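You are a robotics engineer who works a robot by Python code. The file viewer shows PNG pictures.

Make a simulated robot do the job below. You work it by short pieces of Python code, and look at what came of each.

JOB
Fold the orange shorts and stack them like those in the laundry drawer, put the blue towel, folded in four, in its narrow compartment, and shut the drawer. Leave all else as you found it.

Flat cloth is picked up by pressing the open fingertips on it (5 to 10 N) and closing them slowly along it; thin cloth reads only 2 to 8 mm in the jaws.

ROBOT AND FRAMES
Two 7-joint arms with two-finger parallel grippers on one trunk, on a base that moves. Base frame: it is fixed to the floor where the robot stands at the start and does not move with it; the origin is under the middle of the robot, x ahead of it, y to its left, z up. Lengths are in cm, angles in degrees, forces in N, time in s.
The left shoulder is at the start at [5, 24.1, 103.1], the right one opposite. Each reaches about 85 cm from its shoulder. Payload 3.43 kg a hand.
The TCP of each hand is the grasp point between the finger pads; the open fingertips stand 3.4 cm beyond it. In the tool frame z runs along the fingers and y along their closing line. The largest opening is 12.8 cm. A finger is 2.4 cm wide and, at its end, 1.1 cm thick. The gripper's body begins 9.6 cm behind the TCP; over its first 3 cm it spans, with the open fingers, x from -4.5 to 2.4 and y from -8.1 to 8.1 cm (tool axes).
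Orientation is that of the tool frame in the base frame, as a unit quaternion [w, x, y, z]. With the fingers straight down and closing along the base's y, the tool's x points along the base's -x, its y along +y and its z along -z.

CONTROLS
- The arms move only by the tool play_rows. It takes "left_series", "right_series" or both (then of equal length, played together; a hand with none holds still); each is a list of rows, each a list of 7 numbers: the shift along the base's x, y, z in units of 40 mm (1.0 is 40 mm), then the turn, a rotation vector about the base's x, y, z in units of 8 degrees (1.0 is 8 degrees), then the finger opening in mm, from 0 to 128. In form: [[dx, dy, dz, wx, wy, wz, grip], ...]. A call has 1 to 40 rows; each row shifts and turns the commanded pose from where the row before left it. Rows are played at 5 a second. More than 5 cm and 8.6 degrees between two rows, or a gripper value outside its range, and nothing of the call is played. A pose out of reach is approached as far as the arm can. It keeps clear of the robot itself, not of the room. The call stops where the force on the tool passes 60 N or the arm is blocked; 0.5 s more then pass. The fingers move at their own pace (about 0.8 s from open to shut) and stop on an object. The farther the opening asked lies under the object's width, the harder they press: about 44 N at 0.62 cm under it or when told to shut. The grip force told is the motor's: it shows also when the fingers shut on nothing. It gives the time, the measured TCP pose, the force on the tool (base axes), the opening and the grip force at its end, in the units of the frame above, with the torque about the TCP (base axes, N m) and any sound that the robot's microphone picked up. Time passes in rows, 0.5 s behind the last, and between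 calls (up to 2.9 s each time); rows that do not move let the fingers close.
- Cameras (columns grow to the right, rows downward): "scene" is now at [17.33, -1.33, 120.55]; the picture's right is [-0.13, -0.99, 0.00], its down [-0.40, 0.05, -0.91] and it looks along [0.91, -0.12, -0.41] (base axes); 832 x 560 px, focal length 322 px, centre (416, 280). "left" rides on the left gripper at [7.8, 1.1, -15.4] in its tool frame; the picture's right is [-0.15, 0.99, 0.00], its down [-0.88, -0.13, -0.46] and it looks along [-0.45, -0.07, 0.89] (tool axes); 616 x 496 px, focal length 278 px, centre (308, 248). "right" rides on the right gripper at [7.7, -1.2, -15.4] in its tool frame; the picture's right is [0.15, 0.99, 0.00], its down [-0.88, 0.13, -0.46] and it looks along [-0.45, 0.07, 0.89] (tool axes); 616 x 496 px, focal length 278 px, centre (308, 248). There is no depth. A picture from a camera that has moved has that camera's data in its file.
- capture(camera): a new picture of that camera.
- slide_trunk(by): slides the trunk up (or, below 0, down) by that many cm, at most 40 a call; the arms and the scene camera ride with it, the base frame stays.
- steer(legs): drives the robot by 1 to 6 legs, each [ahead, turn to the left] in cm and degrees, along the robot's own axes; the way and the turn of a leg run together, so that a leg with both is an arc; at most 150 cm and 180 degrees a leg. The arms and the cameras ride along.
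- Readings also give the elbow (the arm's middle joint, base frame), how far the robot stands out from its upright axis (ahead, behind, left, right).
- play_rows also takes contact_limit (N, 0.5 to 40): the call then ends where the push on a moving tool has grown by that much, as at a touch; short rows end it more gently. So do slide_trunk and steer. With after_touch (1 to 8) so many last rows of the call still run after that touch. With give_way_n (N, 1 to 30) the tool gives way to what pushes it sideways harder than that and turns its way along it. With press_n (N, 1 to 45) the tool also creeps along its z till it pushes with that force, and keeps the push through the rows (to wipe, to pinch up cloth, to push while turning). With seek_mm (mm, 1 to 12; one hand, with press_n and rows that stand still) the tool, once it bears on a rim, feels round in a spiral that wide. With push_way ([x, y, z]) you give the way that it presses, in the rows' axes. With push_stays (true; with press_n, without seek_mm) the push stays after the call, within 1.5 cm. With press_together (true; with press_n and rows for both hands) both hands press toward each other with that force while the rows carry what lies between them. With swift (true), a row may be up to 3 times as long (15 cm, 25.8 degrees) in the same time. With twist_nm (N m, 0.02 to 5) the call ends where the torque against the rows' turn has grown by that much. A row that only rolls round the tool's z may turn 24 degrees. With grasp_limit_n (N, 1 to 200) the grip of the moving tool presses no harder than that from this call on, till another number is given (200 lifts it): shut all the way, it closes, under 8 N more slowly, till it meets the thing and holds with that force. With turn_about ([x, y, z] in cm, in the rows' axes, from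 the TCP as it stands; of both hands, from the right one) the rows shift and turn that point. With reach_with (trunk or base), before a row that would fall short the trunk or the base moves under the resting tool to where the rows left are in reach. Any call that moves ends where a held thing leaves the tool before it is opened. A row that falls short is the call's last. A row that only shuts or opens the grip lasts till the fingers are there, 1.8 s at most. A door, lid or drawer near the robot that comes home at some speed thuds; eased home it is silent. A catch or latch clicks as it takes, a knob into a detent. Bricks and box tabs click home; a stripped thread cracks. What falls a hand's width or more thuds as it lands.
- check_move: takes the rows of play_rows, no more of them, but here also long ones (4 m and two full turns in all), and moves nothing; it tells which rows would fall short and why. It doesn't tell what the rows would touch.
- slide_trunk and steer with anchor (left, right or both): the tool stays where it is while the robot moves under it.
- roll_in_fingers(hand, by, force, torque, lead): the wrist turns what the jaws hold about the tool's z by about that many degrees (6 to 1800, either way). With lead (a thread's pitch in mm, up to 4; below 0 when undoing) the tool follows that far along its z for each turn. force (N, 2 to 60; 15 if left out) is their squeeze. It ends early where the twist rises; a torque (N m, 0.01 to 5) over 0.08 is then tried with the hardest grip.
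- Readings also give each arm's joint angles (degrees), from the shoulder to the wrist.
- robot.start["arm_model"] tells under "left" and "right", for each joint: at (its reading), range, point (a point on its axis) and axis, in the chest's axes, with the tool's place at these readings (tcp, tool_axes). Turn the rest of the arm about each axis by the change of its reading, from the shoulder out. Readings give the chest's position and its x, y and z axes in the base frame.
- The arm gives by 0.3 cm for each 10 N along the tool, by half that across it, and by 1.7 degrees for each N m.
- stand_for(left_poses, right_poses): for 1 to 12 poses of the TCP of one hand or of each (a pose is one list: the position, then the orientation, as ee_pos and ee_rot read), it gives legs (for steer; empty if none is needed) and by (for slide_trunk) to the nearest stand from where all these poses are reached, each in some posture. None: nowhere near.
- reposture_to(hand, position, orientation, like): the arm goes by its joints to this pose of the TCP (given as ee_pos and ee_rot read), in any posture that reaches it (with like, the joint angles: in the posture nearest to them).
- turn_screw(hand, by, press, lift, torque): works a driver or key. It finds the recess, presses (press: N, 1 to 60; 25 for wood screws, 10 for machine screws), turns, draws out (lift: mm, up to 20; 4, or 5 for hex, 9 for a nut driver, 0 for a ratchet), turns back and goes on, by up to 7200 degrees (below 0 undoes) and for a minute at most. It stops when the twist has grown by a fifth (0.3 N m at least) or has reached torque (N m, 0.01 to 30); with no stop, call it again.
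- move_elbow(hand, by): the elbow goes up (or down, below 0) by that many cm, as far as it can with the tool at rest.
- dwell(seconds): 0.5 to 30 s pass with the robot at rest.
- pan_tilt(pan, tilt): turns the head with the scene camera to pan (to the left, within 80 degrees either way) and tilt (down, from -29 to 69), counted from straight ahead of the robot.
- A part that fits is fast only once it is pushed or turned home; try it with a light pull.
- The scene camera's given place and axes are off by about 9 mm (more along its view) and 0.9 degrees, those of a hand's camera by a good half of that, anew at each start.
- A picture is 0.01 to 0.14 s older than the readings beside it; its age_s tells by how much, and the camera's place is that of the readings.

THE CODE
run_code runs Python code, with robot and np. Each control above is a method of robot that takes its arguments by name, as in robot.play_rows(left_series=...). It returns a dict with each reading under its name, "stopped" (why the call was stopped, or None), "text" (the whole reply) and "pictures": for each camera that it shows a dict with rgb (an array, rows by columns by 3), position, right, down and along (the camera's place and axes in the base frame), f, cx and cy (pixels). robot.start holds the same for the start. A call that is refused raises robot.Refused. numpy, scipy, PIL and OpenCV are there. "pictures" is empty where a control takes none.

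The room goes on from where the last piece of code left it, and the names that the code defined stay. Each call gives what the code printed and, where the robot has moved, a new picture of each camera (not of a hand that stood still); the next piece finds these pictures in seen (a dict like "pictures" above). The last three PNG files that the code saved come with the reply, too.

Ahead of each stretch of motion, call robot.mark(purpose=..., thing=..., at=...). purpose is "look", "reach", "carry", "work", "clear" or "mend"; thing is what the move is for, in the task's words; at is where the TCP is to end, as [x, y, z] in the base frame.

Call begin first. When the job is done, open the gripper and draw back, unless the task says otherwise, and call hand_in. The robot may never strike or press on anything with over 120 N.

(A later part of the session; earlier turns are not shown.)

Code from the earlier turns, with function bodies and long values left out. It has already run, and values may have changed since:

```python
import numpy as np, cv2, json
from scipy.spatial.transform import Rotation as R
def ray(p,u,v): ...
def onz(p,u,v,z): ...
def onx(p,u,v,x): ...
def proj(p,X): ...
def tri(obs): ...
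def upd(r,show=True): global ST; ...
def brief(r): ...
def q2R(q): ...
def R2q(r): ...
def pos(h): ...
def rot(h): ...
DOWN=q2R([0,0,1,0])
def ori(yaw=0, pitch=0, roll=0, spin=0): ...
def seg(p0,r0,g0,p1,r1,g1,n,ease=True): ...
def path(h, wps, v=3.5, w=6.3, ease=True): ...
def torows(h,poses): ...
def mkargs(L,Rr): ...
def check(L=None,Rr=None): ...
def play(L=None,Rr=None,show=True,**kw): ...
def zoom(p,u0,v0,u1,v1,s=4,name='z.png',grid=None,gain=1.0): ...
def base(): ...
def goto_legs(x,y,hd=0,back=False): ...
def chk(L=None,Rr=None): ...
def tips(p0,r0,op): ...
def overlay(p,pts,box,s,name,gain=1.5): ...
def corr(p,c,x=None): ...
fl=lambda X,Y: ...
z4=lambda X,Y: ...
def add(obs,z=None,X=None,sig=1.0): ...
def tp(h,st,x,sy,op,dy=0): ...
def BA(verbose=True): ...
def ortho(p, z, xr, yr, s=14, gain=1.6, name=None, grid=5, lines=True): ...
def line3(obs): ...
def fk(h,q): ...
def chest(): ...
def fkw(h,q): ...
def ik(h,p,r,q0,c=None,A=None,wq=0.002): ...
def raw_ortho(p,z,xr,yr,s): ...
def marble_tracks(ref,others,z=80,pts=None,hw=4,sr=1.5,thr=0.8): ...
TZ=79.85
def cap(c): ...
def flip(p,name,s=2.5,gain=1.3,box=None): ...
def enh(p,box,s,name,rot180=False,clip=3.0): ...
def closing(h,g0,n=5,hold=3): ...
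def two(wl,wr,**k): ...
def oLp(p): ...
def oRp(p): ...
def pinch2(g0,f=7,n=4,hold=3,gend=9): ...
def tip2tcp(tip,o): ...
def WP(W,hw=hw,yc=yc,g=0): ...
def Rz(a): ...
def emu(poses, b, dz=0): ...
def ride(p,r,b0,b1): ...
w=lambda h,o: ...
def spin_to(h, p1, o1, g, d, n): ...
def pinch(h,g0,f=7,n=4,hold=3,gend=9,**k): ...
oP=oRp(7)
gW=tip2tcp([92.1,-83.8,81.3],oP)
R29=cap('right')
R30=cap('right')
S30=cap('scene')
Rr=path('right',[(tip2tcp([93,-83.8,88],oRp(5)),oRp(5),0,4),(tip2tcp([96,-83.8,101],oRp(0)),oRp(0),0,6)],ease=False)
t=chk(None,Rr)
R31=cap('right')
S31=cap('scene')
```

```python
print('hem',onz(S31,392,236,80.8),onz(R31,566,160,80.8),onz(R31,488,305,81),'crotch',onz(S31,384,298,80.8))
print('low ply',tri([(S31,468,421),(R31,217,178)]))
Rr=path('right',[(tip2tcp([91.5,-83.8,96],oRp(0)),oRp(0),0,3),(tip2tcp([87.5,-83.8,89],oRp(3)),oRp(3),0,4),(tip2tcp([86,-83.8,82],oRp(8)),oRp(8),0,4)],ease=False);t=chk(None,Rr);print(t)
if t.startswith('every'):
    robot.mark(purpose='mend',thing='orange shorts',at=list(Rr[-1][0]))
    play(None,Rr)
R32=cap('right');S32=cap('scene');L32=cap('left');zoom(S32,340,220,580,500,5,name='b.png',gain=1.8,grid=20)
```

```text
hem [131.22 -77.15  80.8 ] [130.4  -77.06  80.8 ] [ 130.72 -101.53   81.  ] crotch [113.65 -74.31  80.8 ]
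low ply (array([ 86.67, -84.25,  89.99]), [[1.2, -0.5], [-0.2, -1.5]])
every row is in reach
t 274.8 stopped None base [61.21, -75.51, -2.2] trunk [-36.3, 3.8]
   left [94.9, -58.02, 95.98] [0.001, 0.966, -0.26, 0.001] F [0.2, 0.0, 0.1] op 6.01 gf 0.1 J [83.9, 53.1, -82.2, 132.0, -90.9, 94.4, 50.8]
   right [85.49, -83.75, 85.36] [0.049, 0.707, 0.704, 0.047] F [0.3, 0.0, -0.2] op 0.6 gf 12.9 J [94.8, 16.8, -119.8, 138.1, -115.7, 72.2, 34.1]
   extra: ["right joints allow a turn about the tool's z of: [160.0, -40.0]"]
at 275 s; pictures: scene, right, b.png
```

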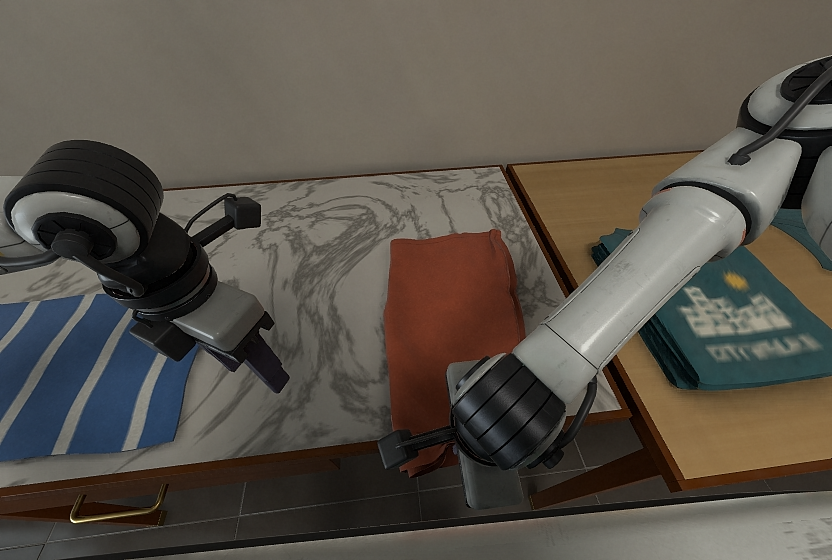

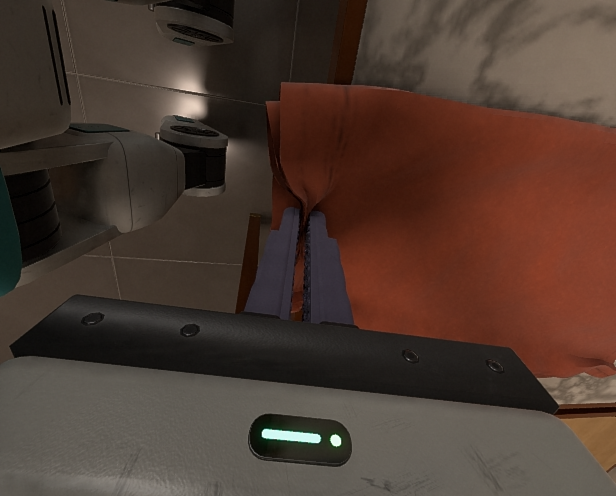

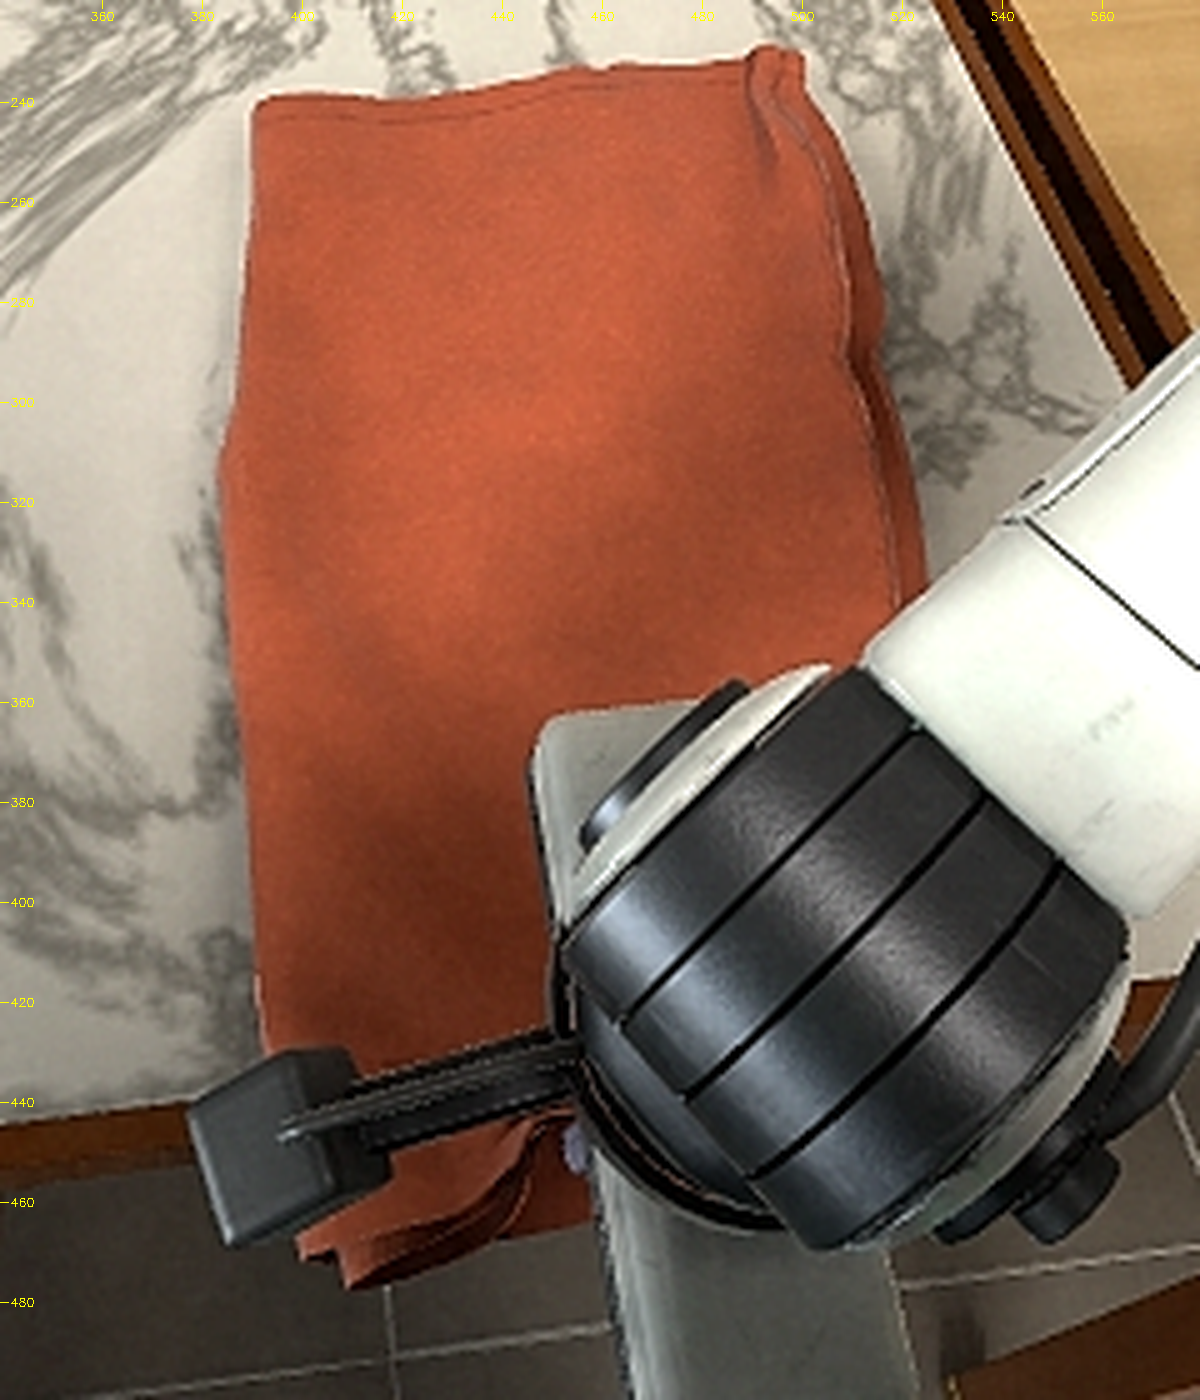

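```python
Rr=path('right',[(None,None,34,3),(tip2tcp([84,-85,84.5],oRp(4)),oRp(4),50,2),(tip2tcp([90,-95,93],oRp(5)),oRp(5),70,4)],ease=False);t=chk(None,Rr);print(t)
if t.startswith('every'):
    robot.mark(purpose='clear',thing='orange shorts',at=list(Rr[-1][0]))
    play(None,Rr)
S33=cap('scene');R33=cap('right');L33=cap('left')
ortho(S33,81,(76,138),(-112,-56),s=16,name='a.png',gain=1.8)
def oS(p,splay,spin,yaw=0): return Rz(yaw)*R.from_euler('y',-p,degrees=True)*R.from_euler('x',splay,degrees=True)*Rz(spin)*DOWN
def oSL(p,s=22): return oS(p,-s,90)
def oSR(p,s=22): return oS(p,s,-90)
for b in ((48,-75,-10),(45,-75,-10),(50,-75,-12)):
    W=[([82,85],45),([86,80.6],45),([84,92],30),([82,103],15),([95,100],5),([107,84],0),([112,85],5)]
    L=emu([(tip2tcp([x,-76.5,z],oSL(p)),oSL(p),70) for (x,z),p in W],b);Rr=emu([(tip2tcp([x,-90.5,z],oSR(p)),oSR(p),70) for (x,z),p in W],b)
    print(b,chk(L,Rr)[:400])
```

```text
right hand would fall short: row 7 (row 7: joint 4 at its end (1 is at the shoulder); short by 2.4 cm and 0.0 degrees; another posture of the arm reaches the last pose; with reach_with the robot looks for a place from which the rows are in reach)
(48, -75, -10) left hand would fall short: row 1, 2, 3, 4 (row 1: joint 4 at its end (1 is at the shoulder); short by 10.0 cm and 48.0 degrees; another posture of the arm reaches the last pose; with reach_with the robot looks for a place from which the rows are in reach)
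right hand would fall short: row 1, 2, 7 (row 1: joint 4 at its end (1 is at the shoulder); short by 7.4 cm and 32.0 degrees; the last pose is 
(45, -75, -10) left hand would fall short: row 1, 2, 3 (row 1: joint 4 at its end (1 is at the shoulder); short by 7.4 cm and 37.0 degrees; another posture of the arm reaches the last pose; with reach_with the robot looks for a place from which the rows are in reach)
right hand would fall short: row 1, 6, 7 (row 1: joint 4 at its end (1 is at the shoulder); short by 7.2 cm and 25.0 degrees; no clear posture reac
(50, -75, -12) left hand would fall short: row 1, 2, 3, 4 (row 1: joint 4 at its end (1 is at the shoulder); short by 10.6 cm and 51.0 degrees; another posture of the arm reaches the last pose; with reach_with the robot looks for a place from which the rows are in reach)
right hand would fall short: row 1, 2, 3 (row 1: joint 4 at its end (1 is at the shoulder); short by 6.2 cm and 34.0 degrees; another posture o
at 275 s; pictures: scene, a.png
```

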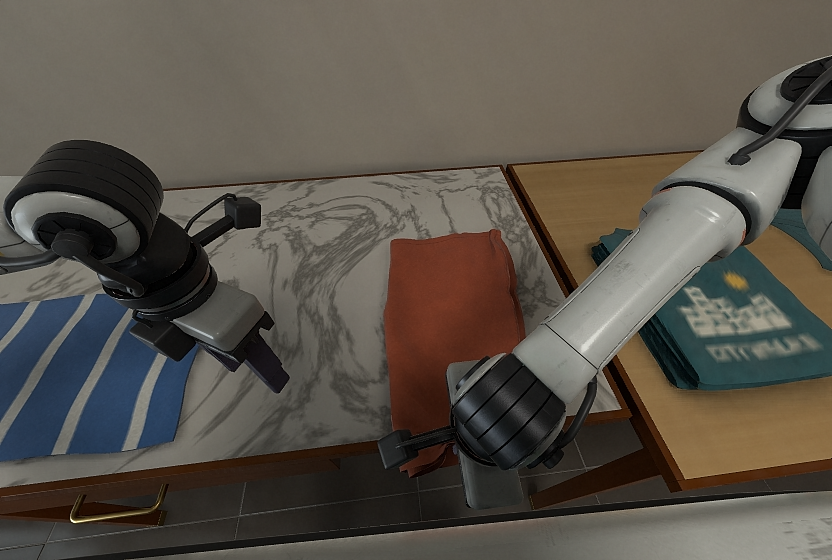

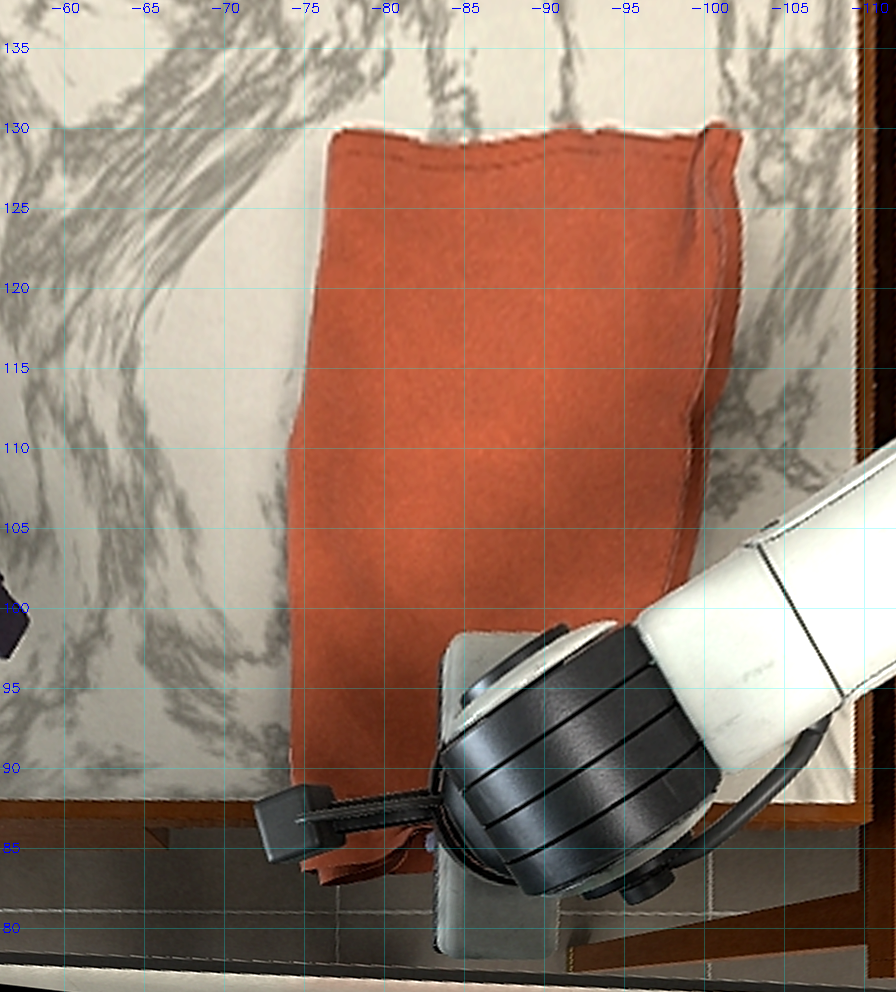

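```python
Rr=path('right',[(None,None,34,3),(tip2tcp([84.5,-84,85],oRp(-3)),oRp(-3),50,2),(tip2tcp([98,-97,93],oRp(5)),oRp(5),70,5)],ease=False);t=chk(None,Rr);print(t)
if t.startswith('every'):
    robot.mark(purpose='clear',thing='orange shorts',at=list(Rr[-1][0]))
    play(None,Rr)
S33=cap('scene');R33=cap('right');L33=cap('left')
ortho(S33,81,(76,138),(-112,-56),s=16,name='a.png',gain=1.8)
for b,p0 in (((40,-75,-10),40),((42,-75,-10),35),((38,-75,-10),40)):
    W=[([83,84],p0),([86,80.6],p0),([84,92],25),([82,103],15),([95,100],10),([107,84],12),([112,85],22)]
    pre_=lambda h,y,o:[(np.array([104,y,95.]),o,70)]
    L=pre_('left',-62,oSL(20))+emu([(tip2tcp([x,-76.5,z],oSL(p)),oSL(p),70) for (x,z),p in W],b);Rr=pre_('right',-92,oSR(20))+emu([(tip2tcp([x,-90.5,z],oSR(p)),oSR(p),70) for (x,z),p in W],b)
    print(b,chk(L,Rr)[:500])
```

```text
every row is in reach
t 277.8 stopped None base [61.21, -75.51, -2.2] trunk [-36.3, 3.8]
   left [94.91, -58.01, 95.99] [0.001, 0.966, -0.26, 0.001] F [-1.1, -1.3, -0.1] op 6.01 gf 0.0 J [83.8, 53.1, -82.3, 132.0, -91.0, 94.3, 50.8]
   right [97.72, -97.02, 96.44] [0.029, 0.707, 0.706, 0.033] F [0.3, -1.4, -2.9] op 7.02 gf 0.0 J [113.3, 52.2, -114.7, 127.6, -86.9, 74.9, -19.5]
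   extra: ["right joints allow a turn about the tool's z of: [190.0, -150.0]"]
(40, -75, -10) left hand would fall short: row 2, 3 (row 2: joint 5 at its end (1 is at the shoulder); short by 1.4 cm and 2.0 degrees; another posture of the arm reaches the last pose; with reach_with the robot looks for a place from which the rows are in reach)
right hand would fall short: row 7, 8 (row 7: the arm is stretched; short by 1.3 cm and 0.0 degrees; no clear posture reaches the last pose from here; it does with the base 10.0 cm ahead and 0.0 to the left; it does with the tool turned by [8.0, -27.0
(42, -75, -10) left hand would fall short: row 3 (row 3: joint 5 at its end (1 is at the shoulder); short by 0.6 cm and 0.0 degrees; another posture of the arm reaches the last pose; with reach_with the robot looks for a place from which the rows are in reach)
(38, -75, -10) left hand would fall short: row 2, 3 (row 2: joint 5 at its end (1 is at the shoulder); short by 0.9 cm and 2.0 degrees; another posture of the arm reaches the last pose; with reach_with the robot looks for a place from which the rows are in reach)
right hand would fall short: row 7, 8 (row 7: the arm is stretched; short by 4.2 cm and 0.0 degrees; no clear posture reaches the last pose from here; it does with the base 10.0 cm ahead and 0.0 to the left; with reach_with the robot looks for a place
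at 278 s; pictures: scene, right, a.png
```

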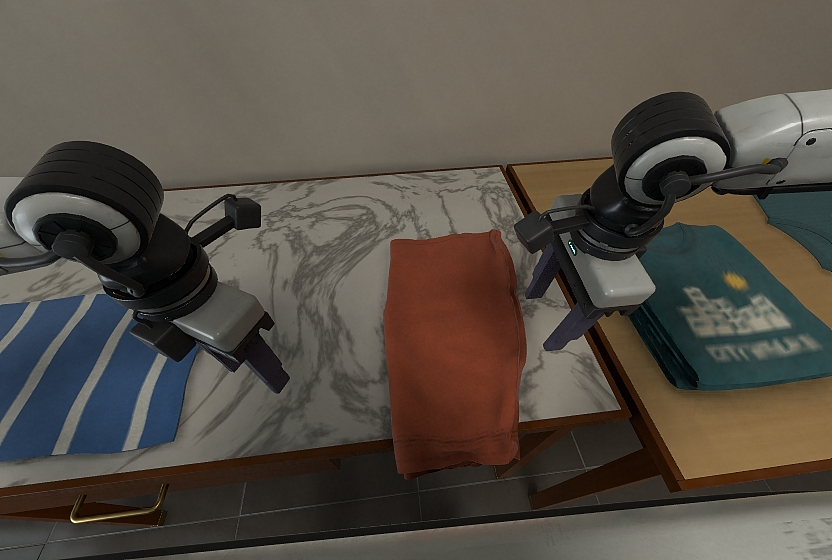

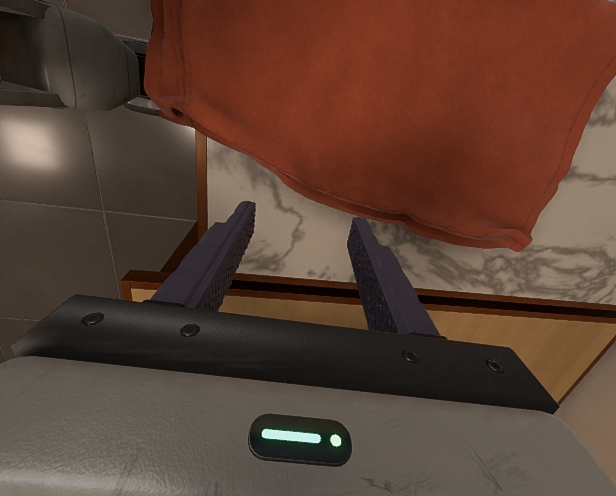

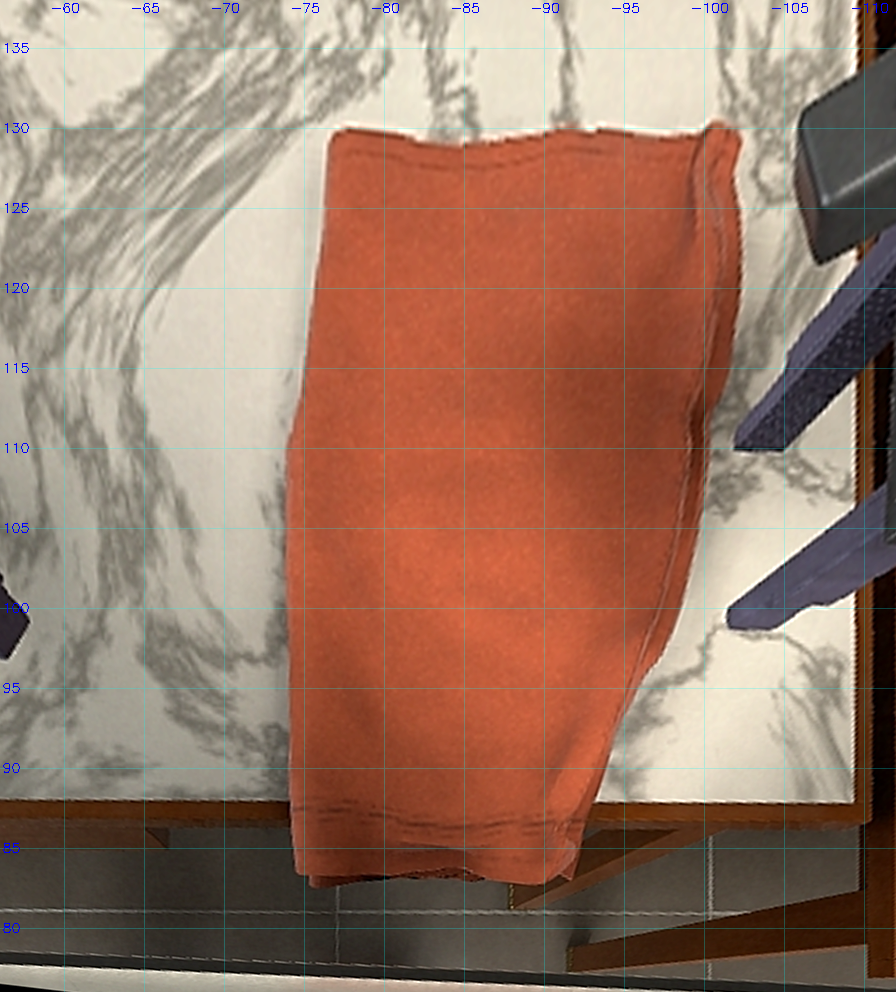

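```python
for b,p0,dz in (((42,-75,-10),35,-6),((42,-75,-6),35,-6),((41,-75,-6),38,-8),((42,-75,-6),35,0),((42,-75,-2),35,-6)):
    W=[([83,84],p0),([86,80.6],p0),([84,92],25),([82,103],15),([95,100],10),([107,84],12),([112,85],22)]
    L=pre_('left',-62,oSL(20))+emu([(tip2tcp([x,-76.3,z],oSL(p)),oSL(p),70) for (x,z),p in W],b,dz);Rr=pre_('right',-92,oSR(20))+emu([(tip2tcp([x,-90,z],oSR(p)),oSR(p),70) for (x,z),p in W],b,dz)
    print(b,p0,dz,[l[:120] for l in chk(L,Rr).split('\n')])
```

```text
(42, -75, -10) 35 -6 ['every row is in reach']
(42, -75, -6) 35 -6 ['every row is in reach']
(41, -75, -6) 38 -8 ['every row is in reach']
(42, -75, -6) 35 0 ['every row is in reach']
(42, -75, -2) 35 -6 ['every row is in reach']
at 278 s; pictures: scene
```

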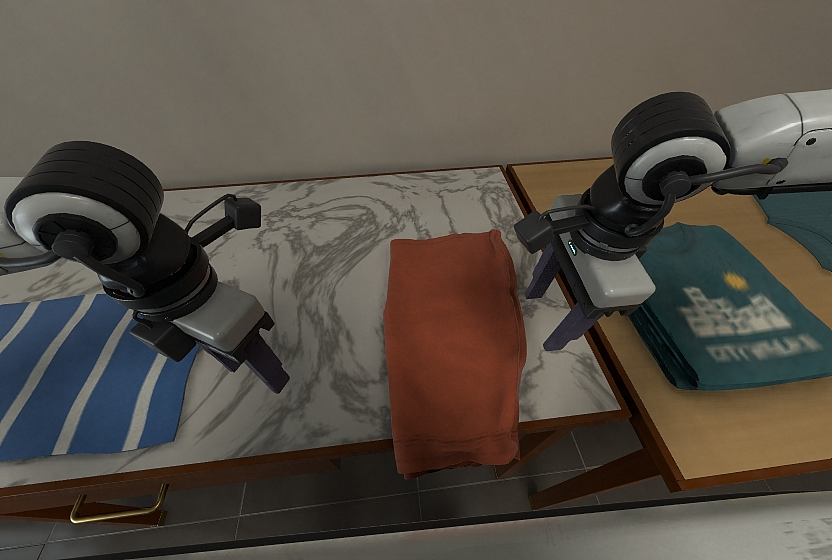

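```python
robot.mark(purpose='reach',thing='orange shorts',at=[84,-76.3,83])
r=upd(robot.steer(legs=[[-19.2,-3]]))
r=upd(robot.slide_trunk(by=-5),False)
def WS(W,yl,yr,s=22):
    f=lambda v,i: v[i] if isinstance(v,(list,tuple)) else v
    return two([(tip2tcp([w[0],f(yl,i),w[1]],oSL(w[2],s)),oSL(w[2],s),w[3],w[4]) for i,w in enumerate(W)],[(tip2tcp([w[0],f(yr,i),w[1]],oSR(w[2],s)),oSR(w[2],s),w[3],w[4]) for i,w in enumerate(W)],ease=False)
L,Rr=WS([(82.3,85.3,36,70,11)],-74.5,-91.8);t=chk(L,Rr);print(t)
if t.startswith('every'): play(L,Rr)
S34=cap('scene');R34=cap('right');L34=cap('left')
tl=tips(tip2tcp([86,-76.3,80.6],oSL(36)),oSL(36),7);tr=tips(tip2tcp([86,-90,80.6],oSR(36)),oSR(36),7)
overlay(L34,tl,(130,20,480,320),4,'a.png',1.5);overlay(R34,tr,(130,20,480,320),4,'b.png',1.4)
```

```text
t 279.6 stopped None base [42.38, -74.0, -5.1] trunk [-36.3, 3.8]
   left [77.02, -58.78, 95.99] [0.001, 0.958, -0.288, 0.001] F [1.1, -2.1, 0.4] op 6.01 gf 0.1 J [83.8, 53.1, -82.3, 132.0, -91.0, 94.3, 50.8]
   right [77.49, -97.92, 96.37] [0.031, 0.728, 0.684, 0.032] F [-0.3, -0.3, -0.3] op 7.02 gf 0.1 J [113.2, 52.2, -114.7, 127.7, -87.2, 74.9, -19.3]
every row is in reach
t 284.1 stopped None base [42.23, -74.28, -5.7] trunk [-31.3, 8.8]
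   left [80.52, -73.19, 87.79] [0.085, -0.617, 0.704, -0.341] F [-1.0, 0.0, 1.8] op 7.11 gf 0.0 J [79.0, 37.8, -102.2, 140.8, -151.2, 76.9, 19.7]
   right [80.43, -93.08, 87.7] [0.086, 0.62, 0.701, 0.341] F [-0.9, -1.1, 0.4] op 7.02 gf 0.0 J [94.6, 67.9, -117.6, 140.2, -140.1, 43.0, -10.2]
   extra: ["left joints allow a turn about the tool's z of: [250.0, -190.0]", "right joints allow a turn about the tool's z of: [200.0, -180.0]"]
at 284 s; pictures: scene, right, left, a.png, b.png
```

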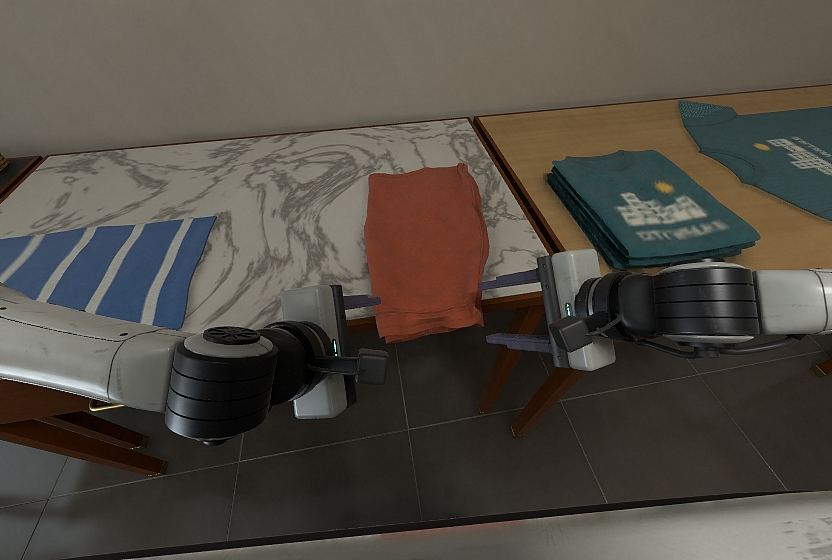

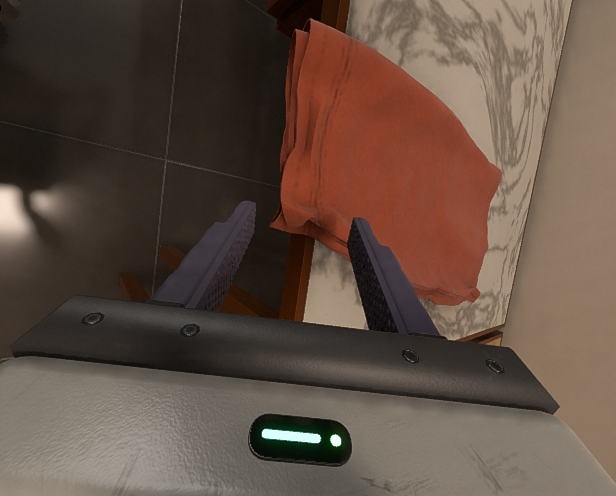

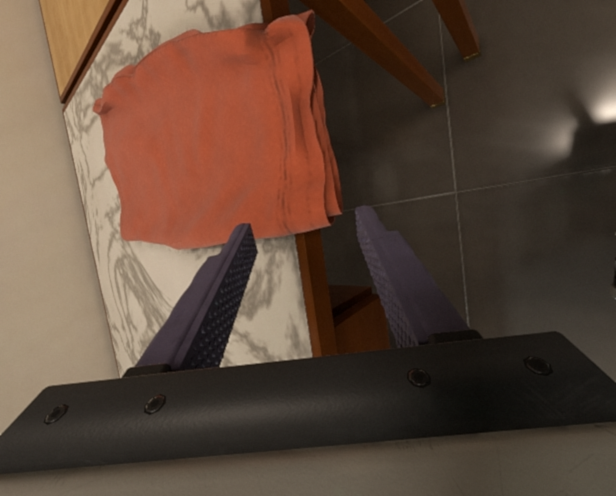

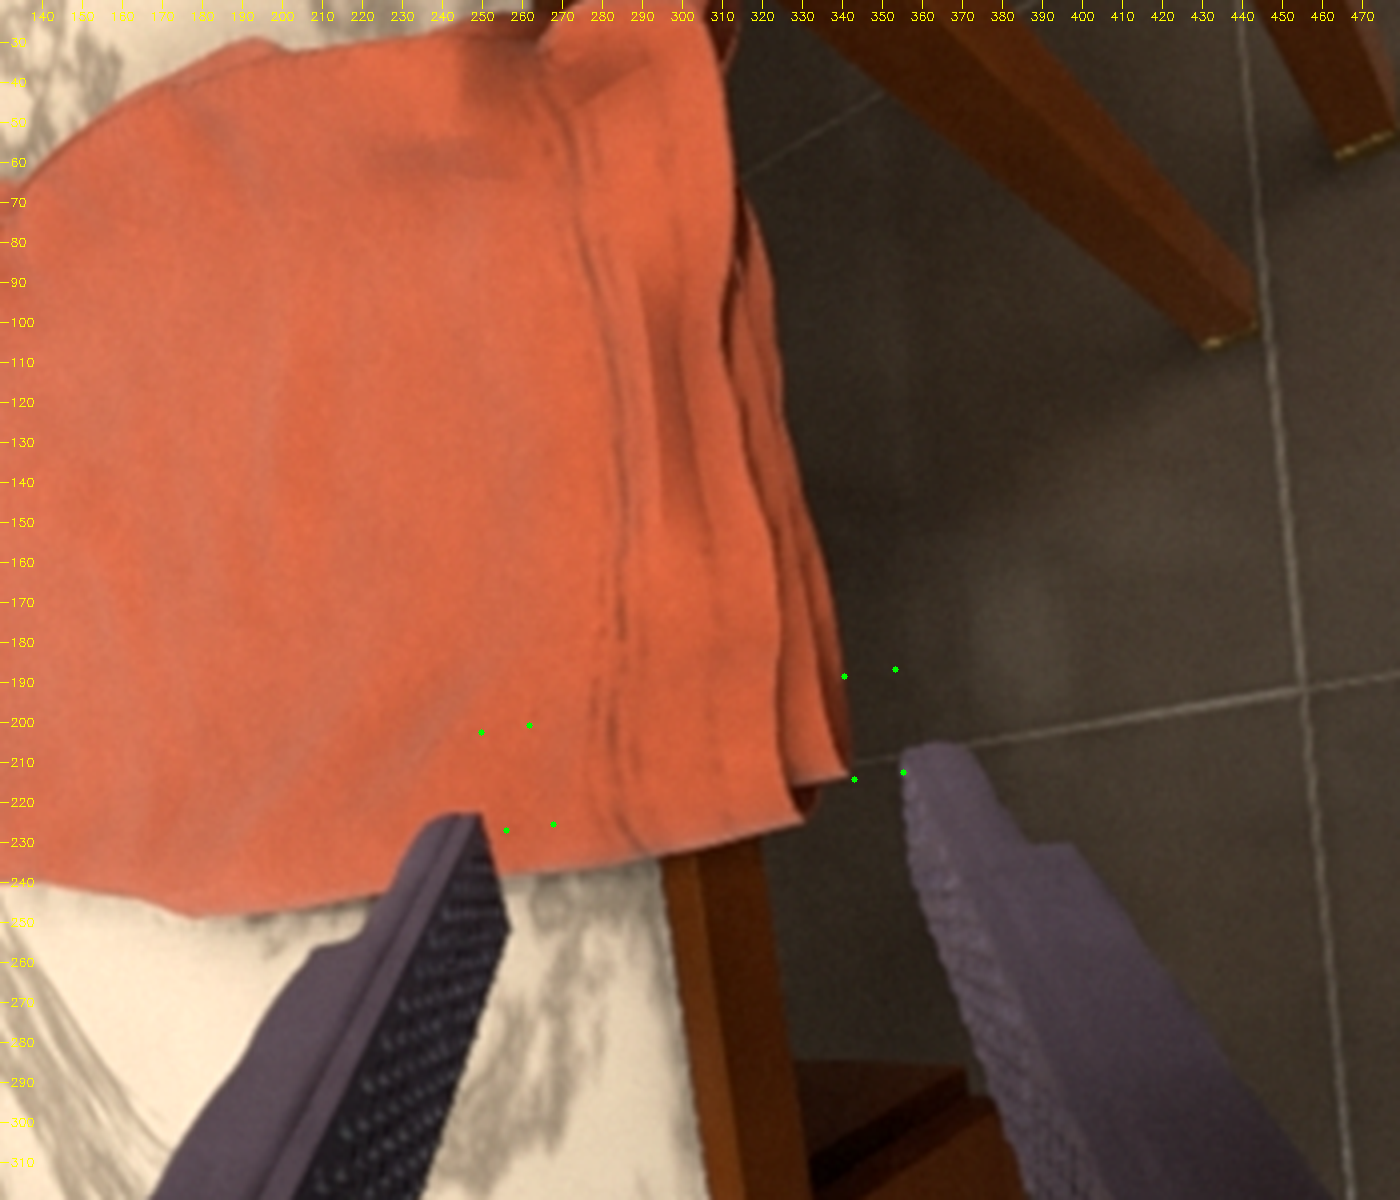

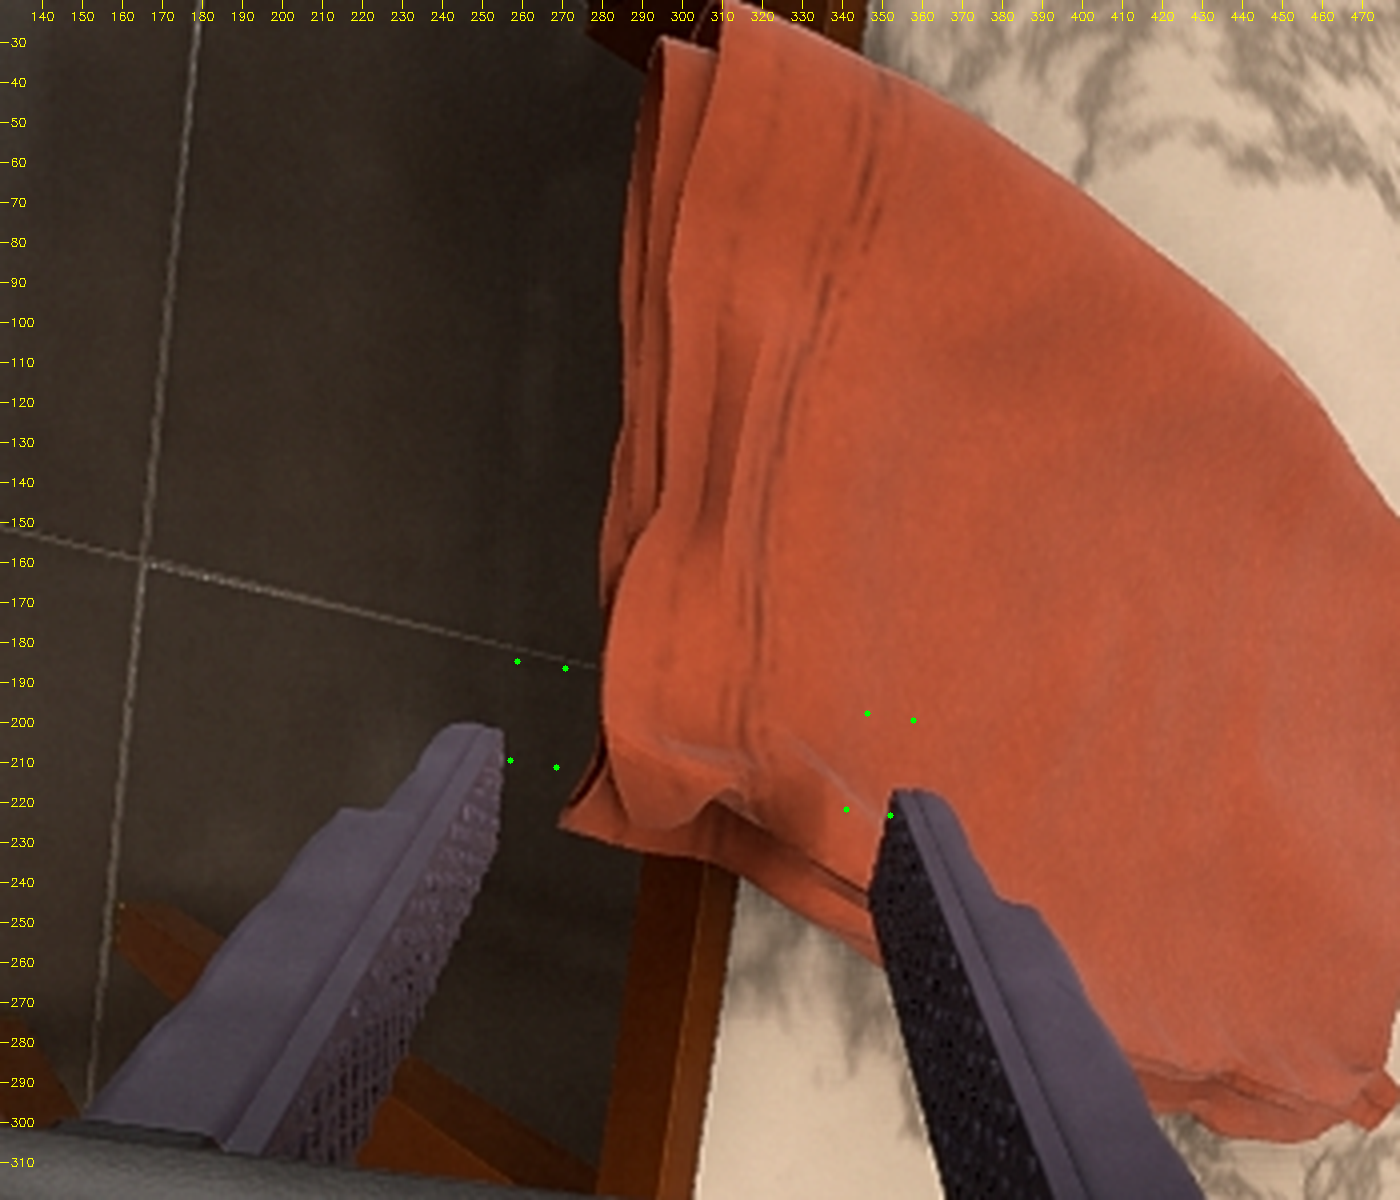

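```python
print('left inner',tri([(L34,342,213),(R34,295,29)]))
print('left outer',tri([(L34,330,225),(R34,311,19)]))
print('right',tri([(L34,313,11),(R34,269,226),(S34,484,326)]))
print('edge',onz(L34,306,260,TZ),onz(L34,295,240,TZ),onz(R34,304,250,TZ),onz(R34,312,250,TZ))
L,Rr=WS([(84.6,82.0,36,80,3),(86.0,80.7,36,76,2)],[-75.8,-76.6],[-90.5,-89.8]);print(chk(L,Rr))
```

```text
left inner (array([ 83.  , -75.31,  79.21]), [[-1.0, 0.2], [-1.0, -0.2]])
left outer (array([ 83.85, -74.44,  80.11]), [[-1.4, 0.2], [-1.5, -0.3]])
right (array([ 83.48, -92.54,  78.52]), [[0.2, -0.9], [0.1, 0.7], [-0.7, 0.0]])
edge [ 87.2  -71.4   79.85] [ 88.23 -73.42  79.85] [ 87.01 -94.38  79.85] [ 88.04 -94.33  79.85]
every row is in reach
at 284 s; pictures: scene
```

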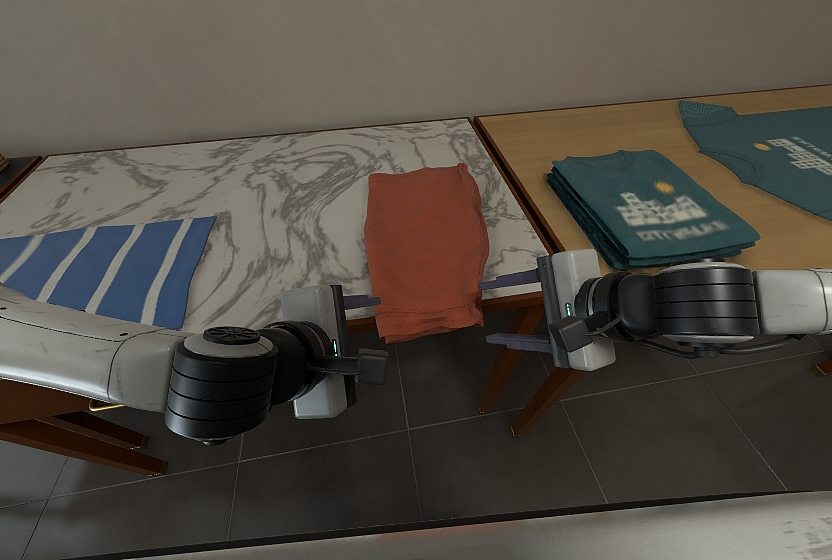

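```python
for p,s in ((45,22),(50,22),(55,22),(55,16),(60,16)):
    L,Rr=WS([(83.6,81.0,p,84,4),(86.2,79.9,p,80,2),(86.2,80.5,p,0,3)],[-75.6,-76.6,-76.6],[-90.8,-89.9,-89.9],s=s);print(p,s,[l[:130] for l in chk(L,Rr).split('\n')])
for b in ((36,-74,-5),(33,-74,-5)):
  for p,s in ((55,22),(60,20)):
    W=[([83.6,81],p),([86.2,80],p),([84,92],35),([82,103],20)]
    L=emu([(tip2tcp([x,-76.5,z],oSL(p_,s)),oSL(p_,s),80) for (x,z),p_ in W],b);Rr=emu([(tip2tcp([x,-90,z],oSR(p_,s)),oSR(p_,s),80) for (x,z),p_ in W],b)
    print(b,p,[l[:130] for l in chk(L,Rr).split('\n')])
```

```text
45 22 ['left hand would fall short: row 4 (row 4: joint 3, 5 at its end (1 is at the shoulder); short by 1.3 cm and 3.0 degrees; another p']
50 22 ['left hand would fall short: row 3, 4 (row 3: joint 5 at its end (1 is at the shoulder); short by 1.3 cm and 4.0 degrees; another p']
55 22 ['left hand would fall short: row 2, 3, 4 (row 2: joint 5 at its end (1 is at the shoulder); short by 0.6 cm and 2.0 degrees; anothe']
55 16 ['every row is in reach']
60 16 ['every row is in reach']
(36, -74, -5) 55 ['left hand would fall short: row 1, 2, 3 (row 1: joint 5 at its end (1 is at the shoulder); short by 4.9 cm and 10.0 degrees; anoth']
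(36, -74, -5) 60 ['left hand would fall short: row 1, 2 (row 1: joint 5 at its end (1 is at the shoulder); short by 5.5 cm and 15.0 degrees; another ']
(33, -74, -5) 55 ['left hand would fall short: row 1, 2 (row 1: joint 5 at its end (1 is at the shoulder); short by 5.7 cm and 10.0 degrees; another ']
(33, -74, -5) 60 ['left hand would fall short: row 1, 2 (row 1: joint 5 at its end (1 is at the shoulder); short by 7.0 cm and 15.0 degrees; another ']
at 284 s; pictures: scene
```

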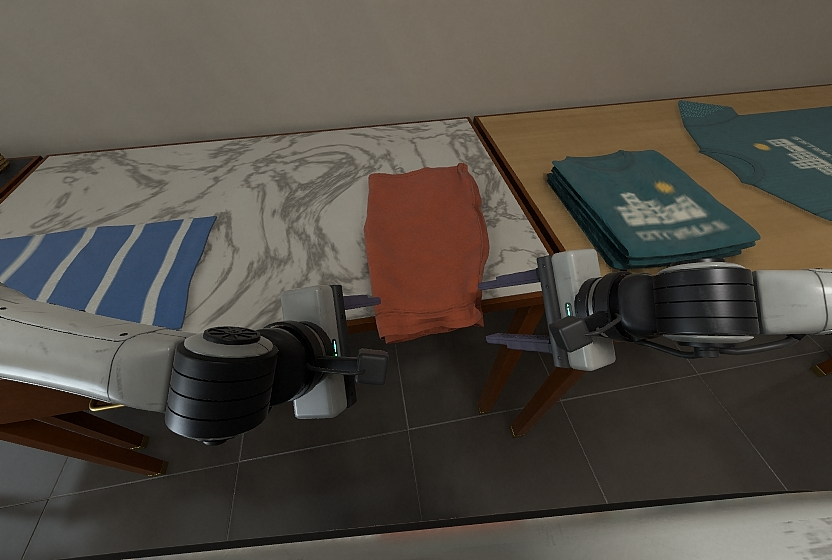

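```python
L,Rr=WS([(83.4,81.0,58,84,4),(86.3,79.5,58,76,3),(86.3,80.3,58,18,4)],[-75.8,-76.7,-76.7],[-90.6,-89.9,-89.9],s=16);t=chk(L,Rr);print(t)
if t.startswith('every'):
    robot.mark(purpose='reach',thing='orange shorts',at=list(L[-1][0]))
    r=play(L,Rr)
    r=play([(pos('left'),rot('left'),0)],[(pos('right'),rot('right'),0)])
R35=cap('right');L35=cap('left')
zoom(L35,170,20,450,320,4,name='a.png',gain=1.4);zoom(R35,170,20,450,320,4,name='b.png',gain=1.4)
```

```text
every row is in reach
t 289.6 stopped None base [42.24, -74.28, -5.7] trunk [-31.3, 8.8]
   left [83.54, -75.83, 82.06] [0.257, -0.565, 0.658, -0.427] F [-1.2, -1.1, -0.3] op 1.68 gf 0.6 J [99.9, -7.9, -145.9, 126.3, -163.3, 89.1, 71.4]
   right [83.54, -90.83, 82.06] [0.254, 0.563, 0.661, 0.427] F [-1.7, -0.1, -0.1] op 1.77 gf 1.8 J [-20.5, 2.8, -8.5, 133.1, -163.9, 55.0, -98.1]
   extra: ["left joints allow a turn about the tool's z of: [240.0, -100.0]", "right joints allow a turn about the tool's z of: [10.0, -70.0]"]
t 290.9 stopped None base [42.24, -74.28, -5.7] trunk [-31.3, 8.8]
   left [83.59, -75.85, 82.32] [0.259, -0.563, 0.656, -0.431] F [0.1, -1.6, 7.6] op 0.58 gf 37.9 J [99.9, -8.0, -145.9, 126.3, -163.4, 89.7, 71.4]
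   right [83.56, -90.82, 82.25] [0.254, 0.563, 0.66, 0.429] F [-0.5, 0.4, 2.7] op 0.68 gf 37.9 J [-20.4, 2.8, -8.5, 133.2, -163.7, 55.0, -98.0]
   extra: ["left joints allow a turn about the tool's z of: [240.0, -100.0]", "right joints allow a turn about the tool's z of: [10.0, -70.0]"]
at 291 s; pictures: scene, right, left, a.png, b.png
```

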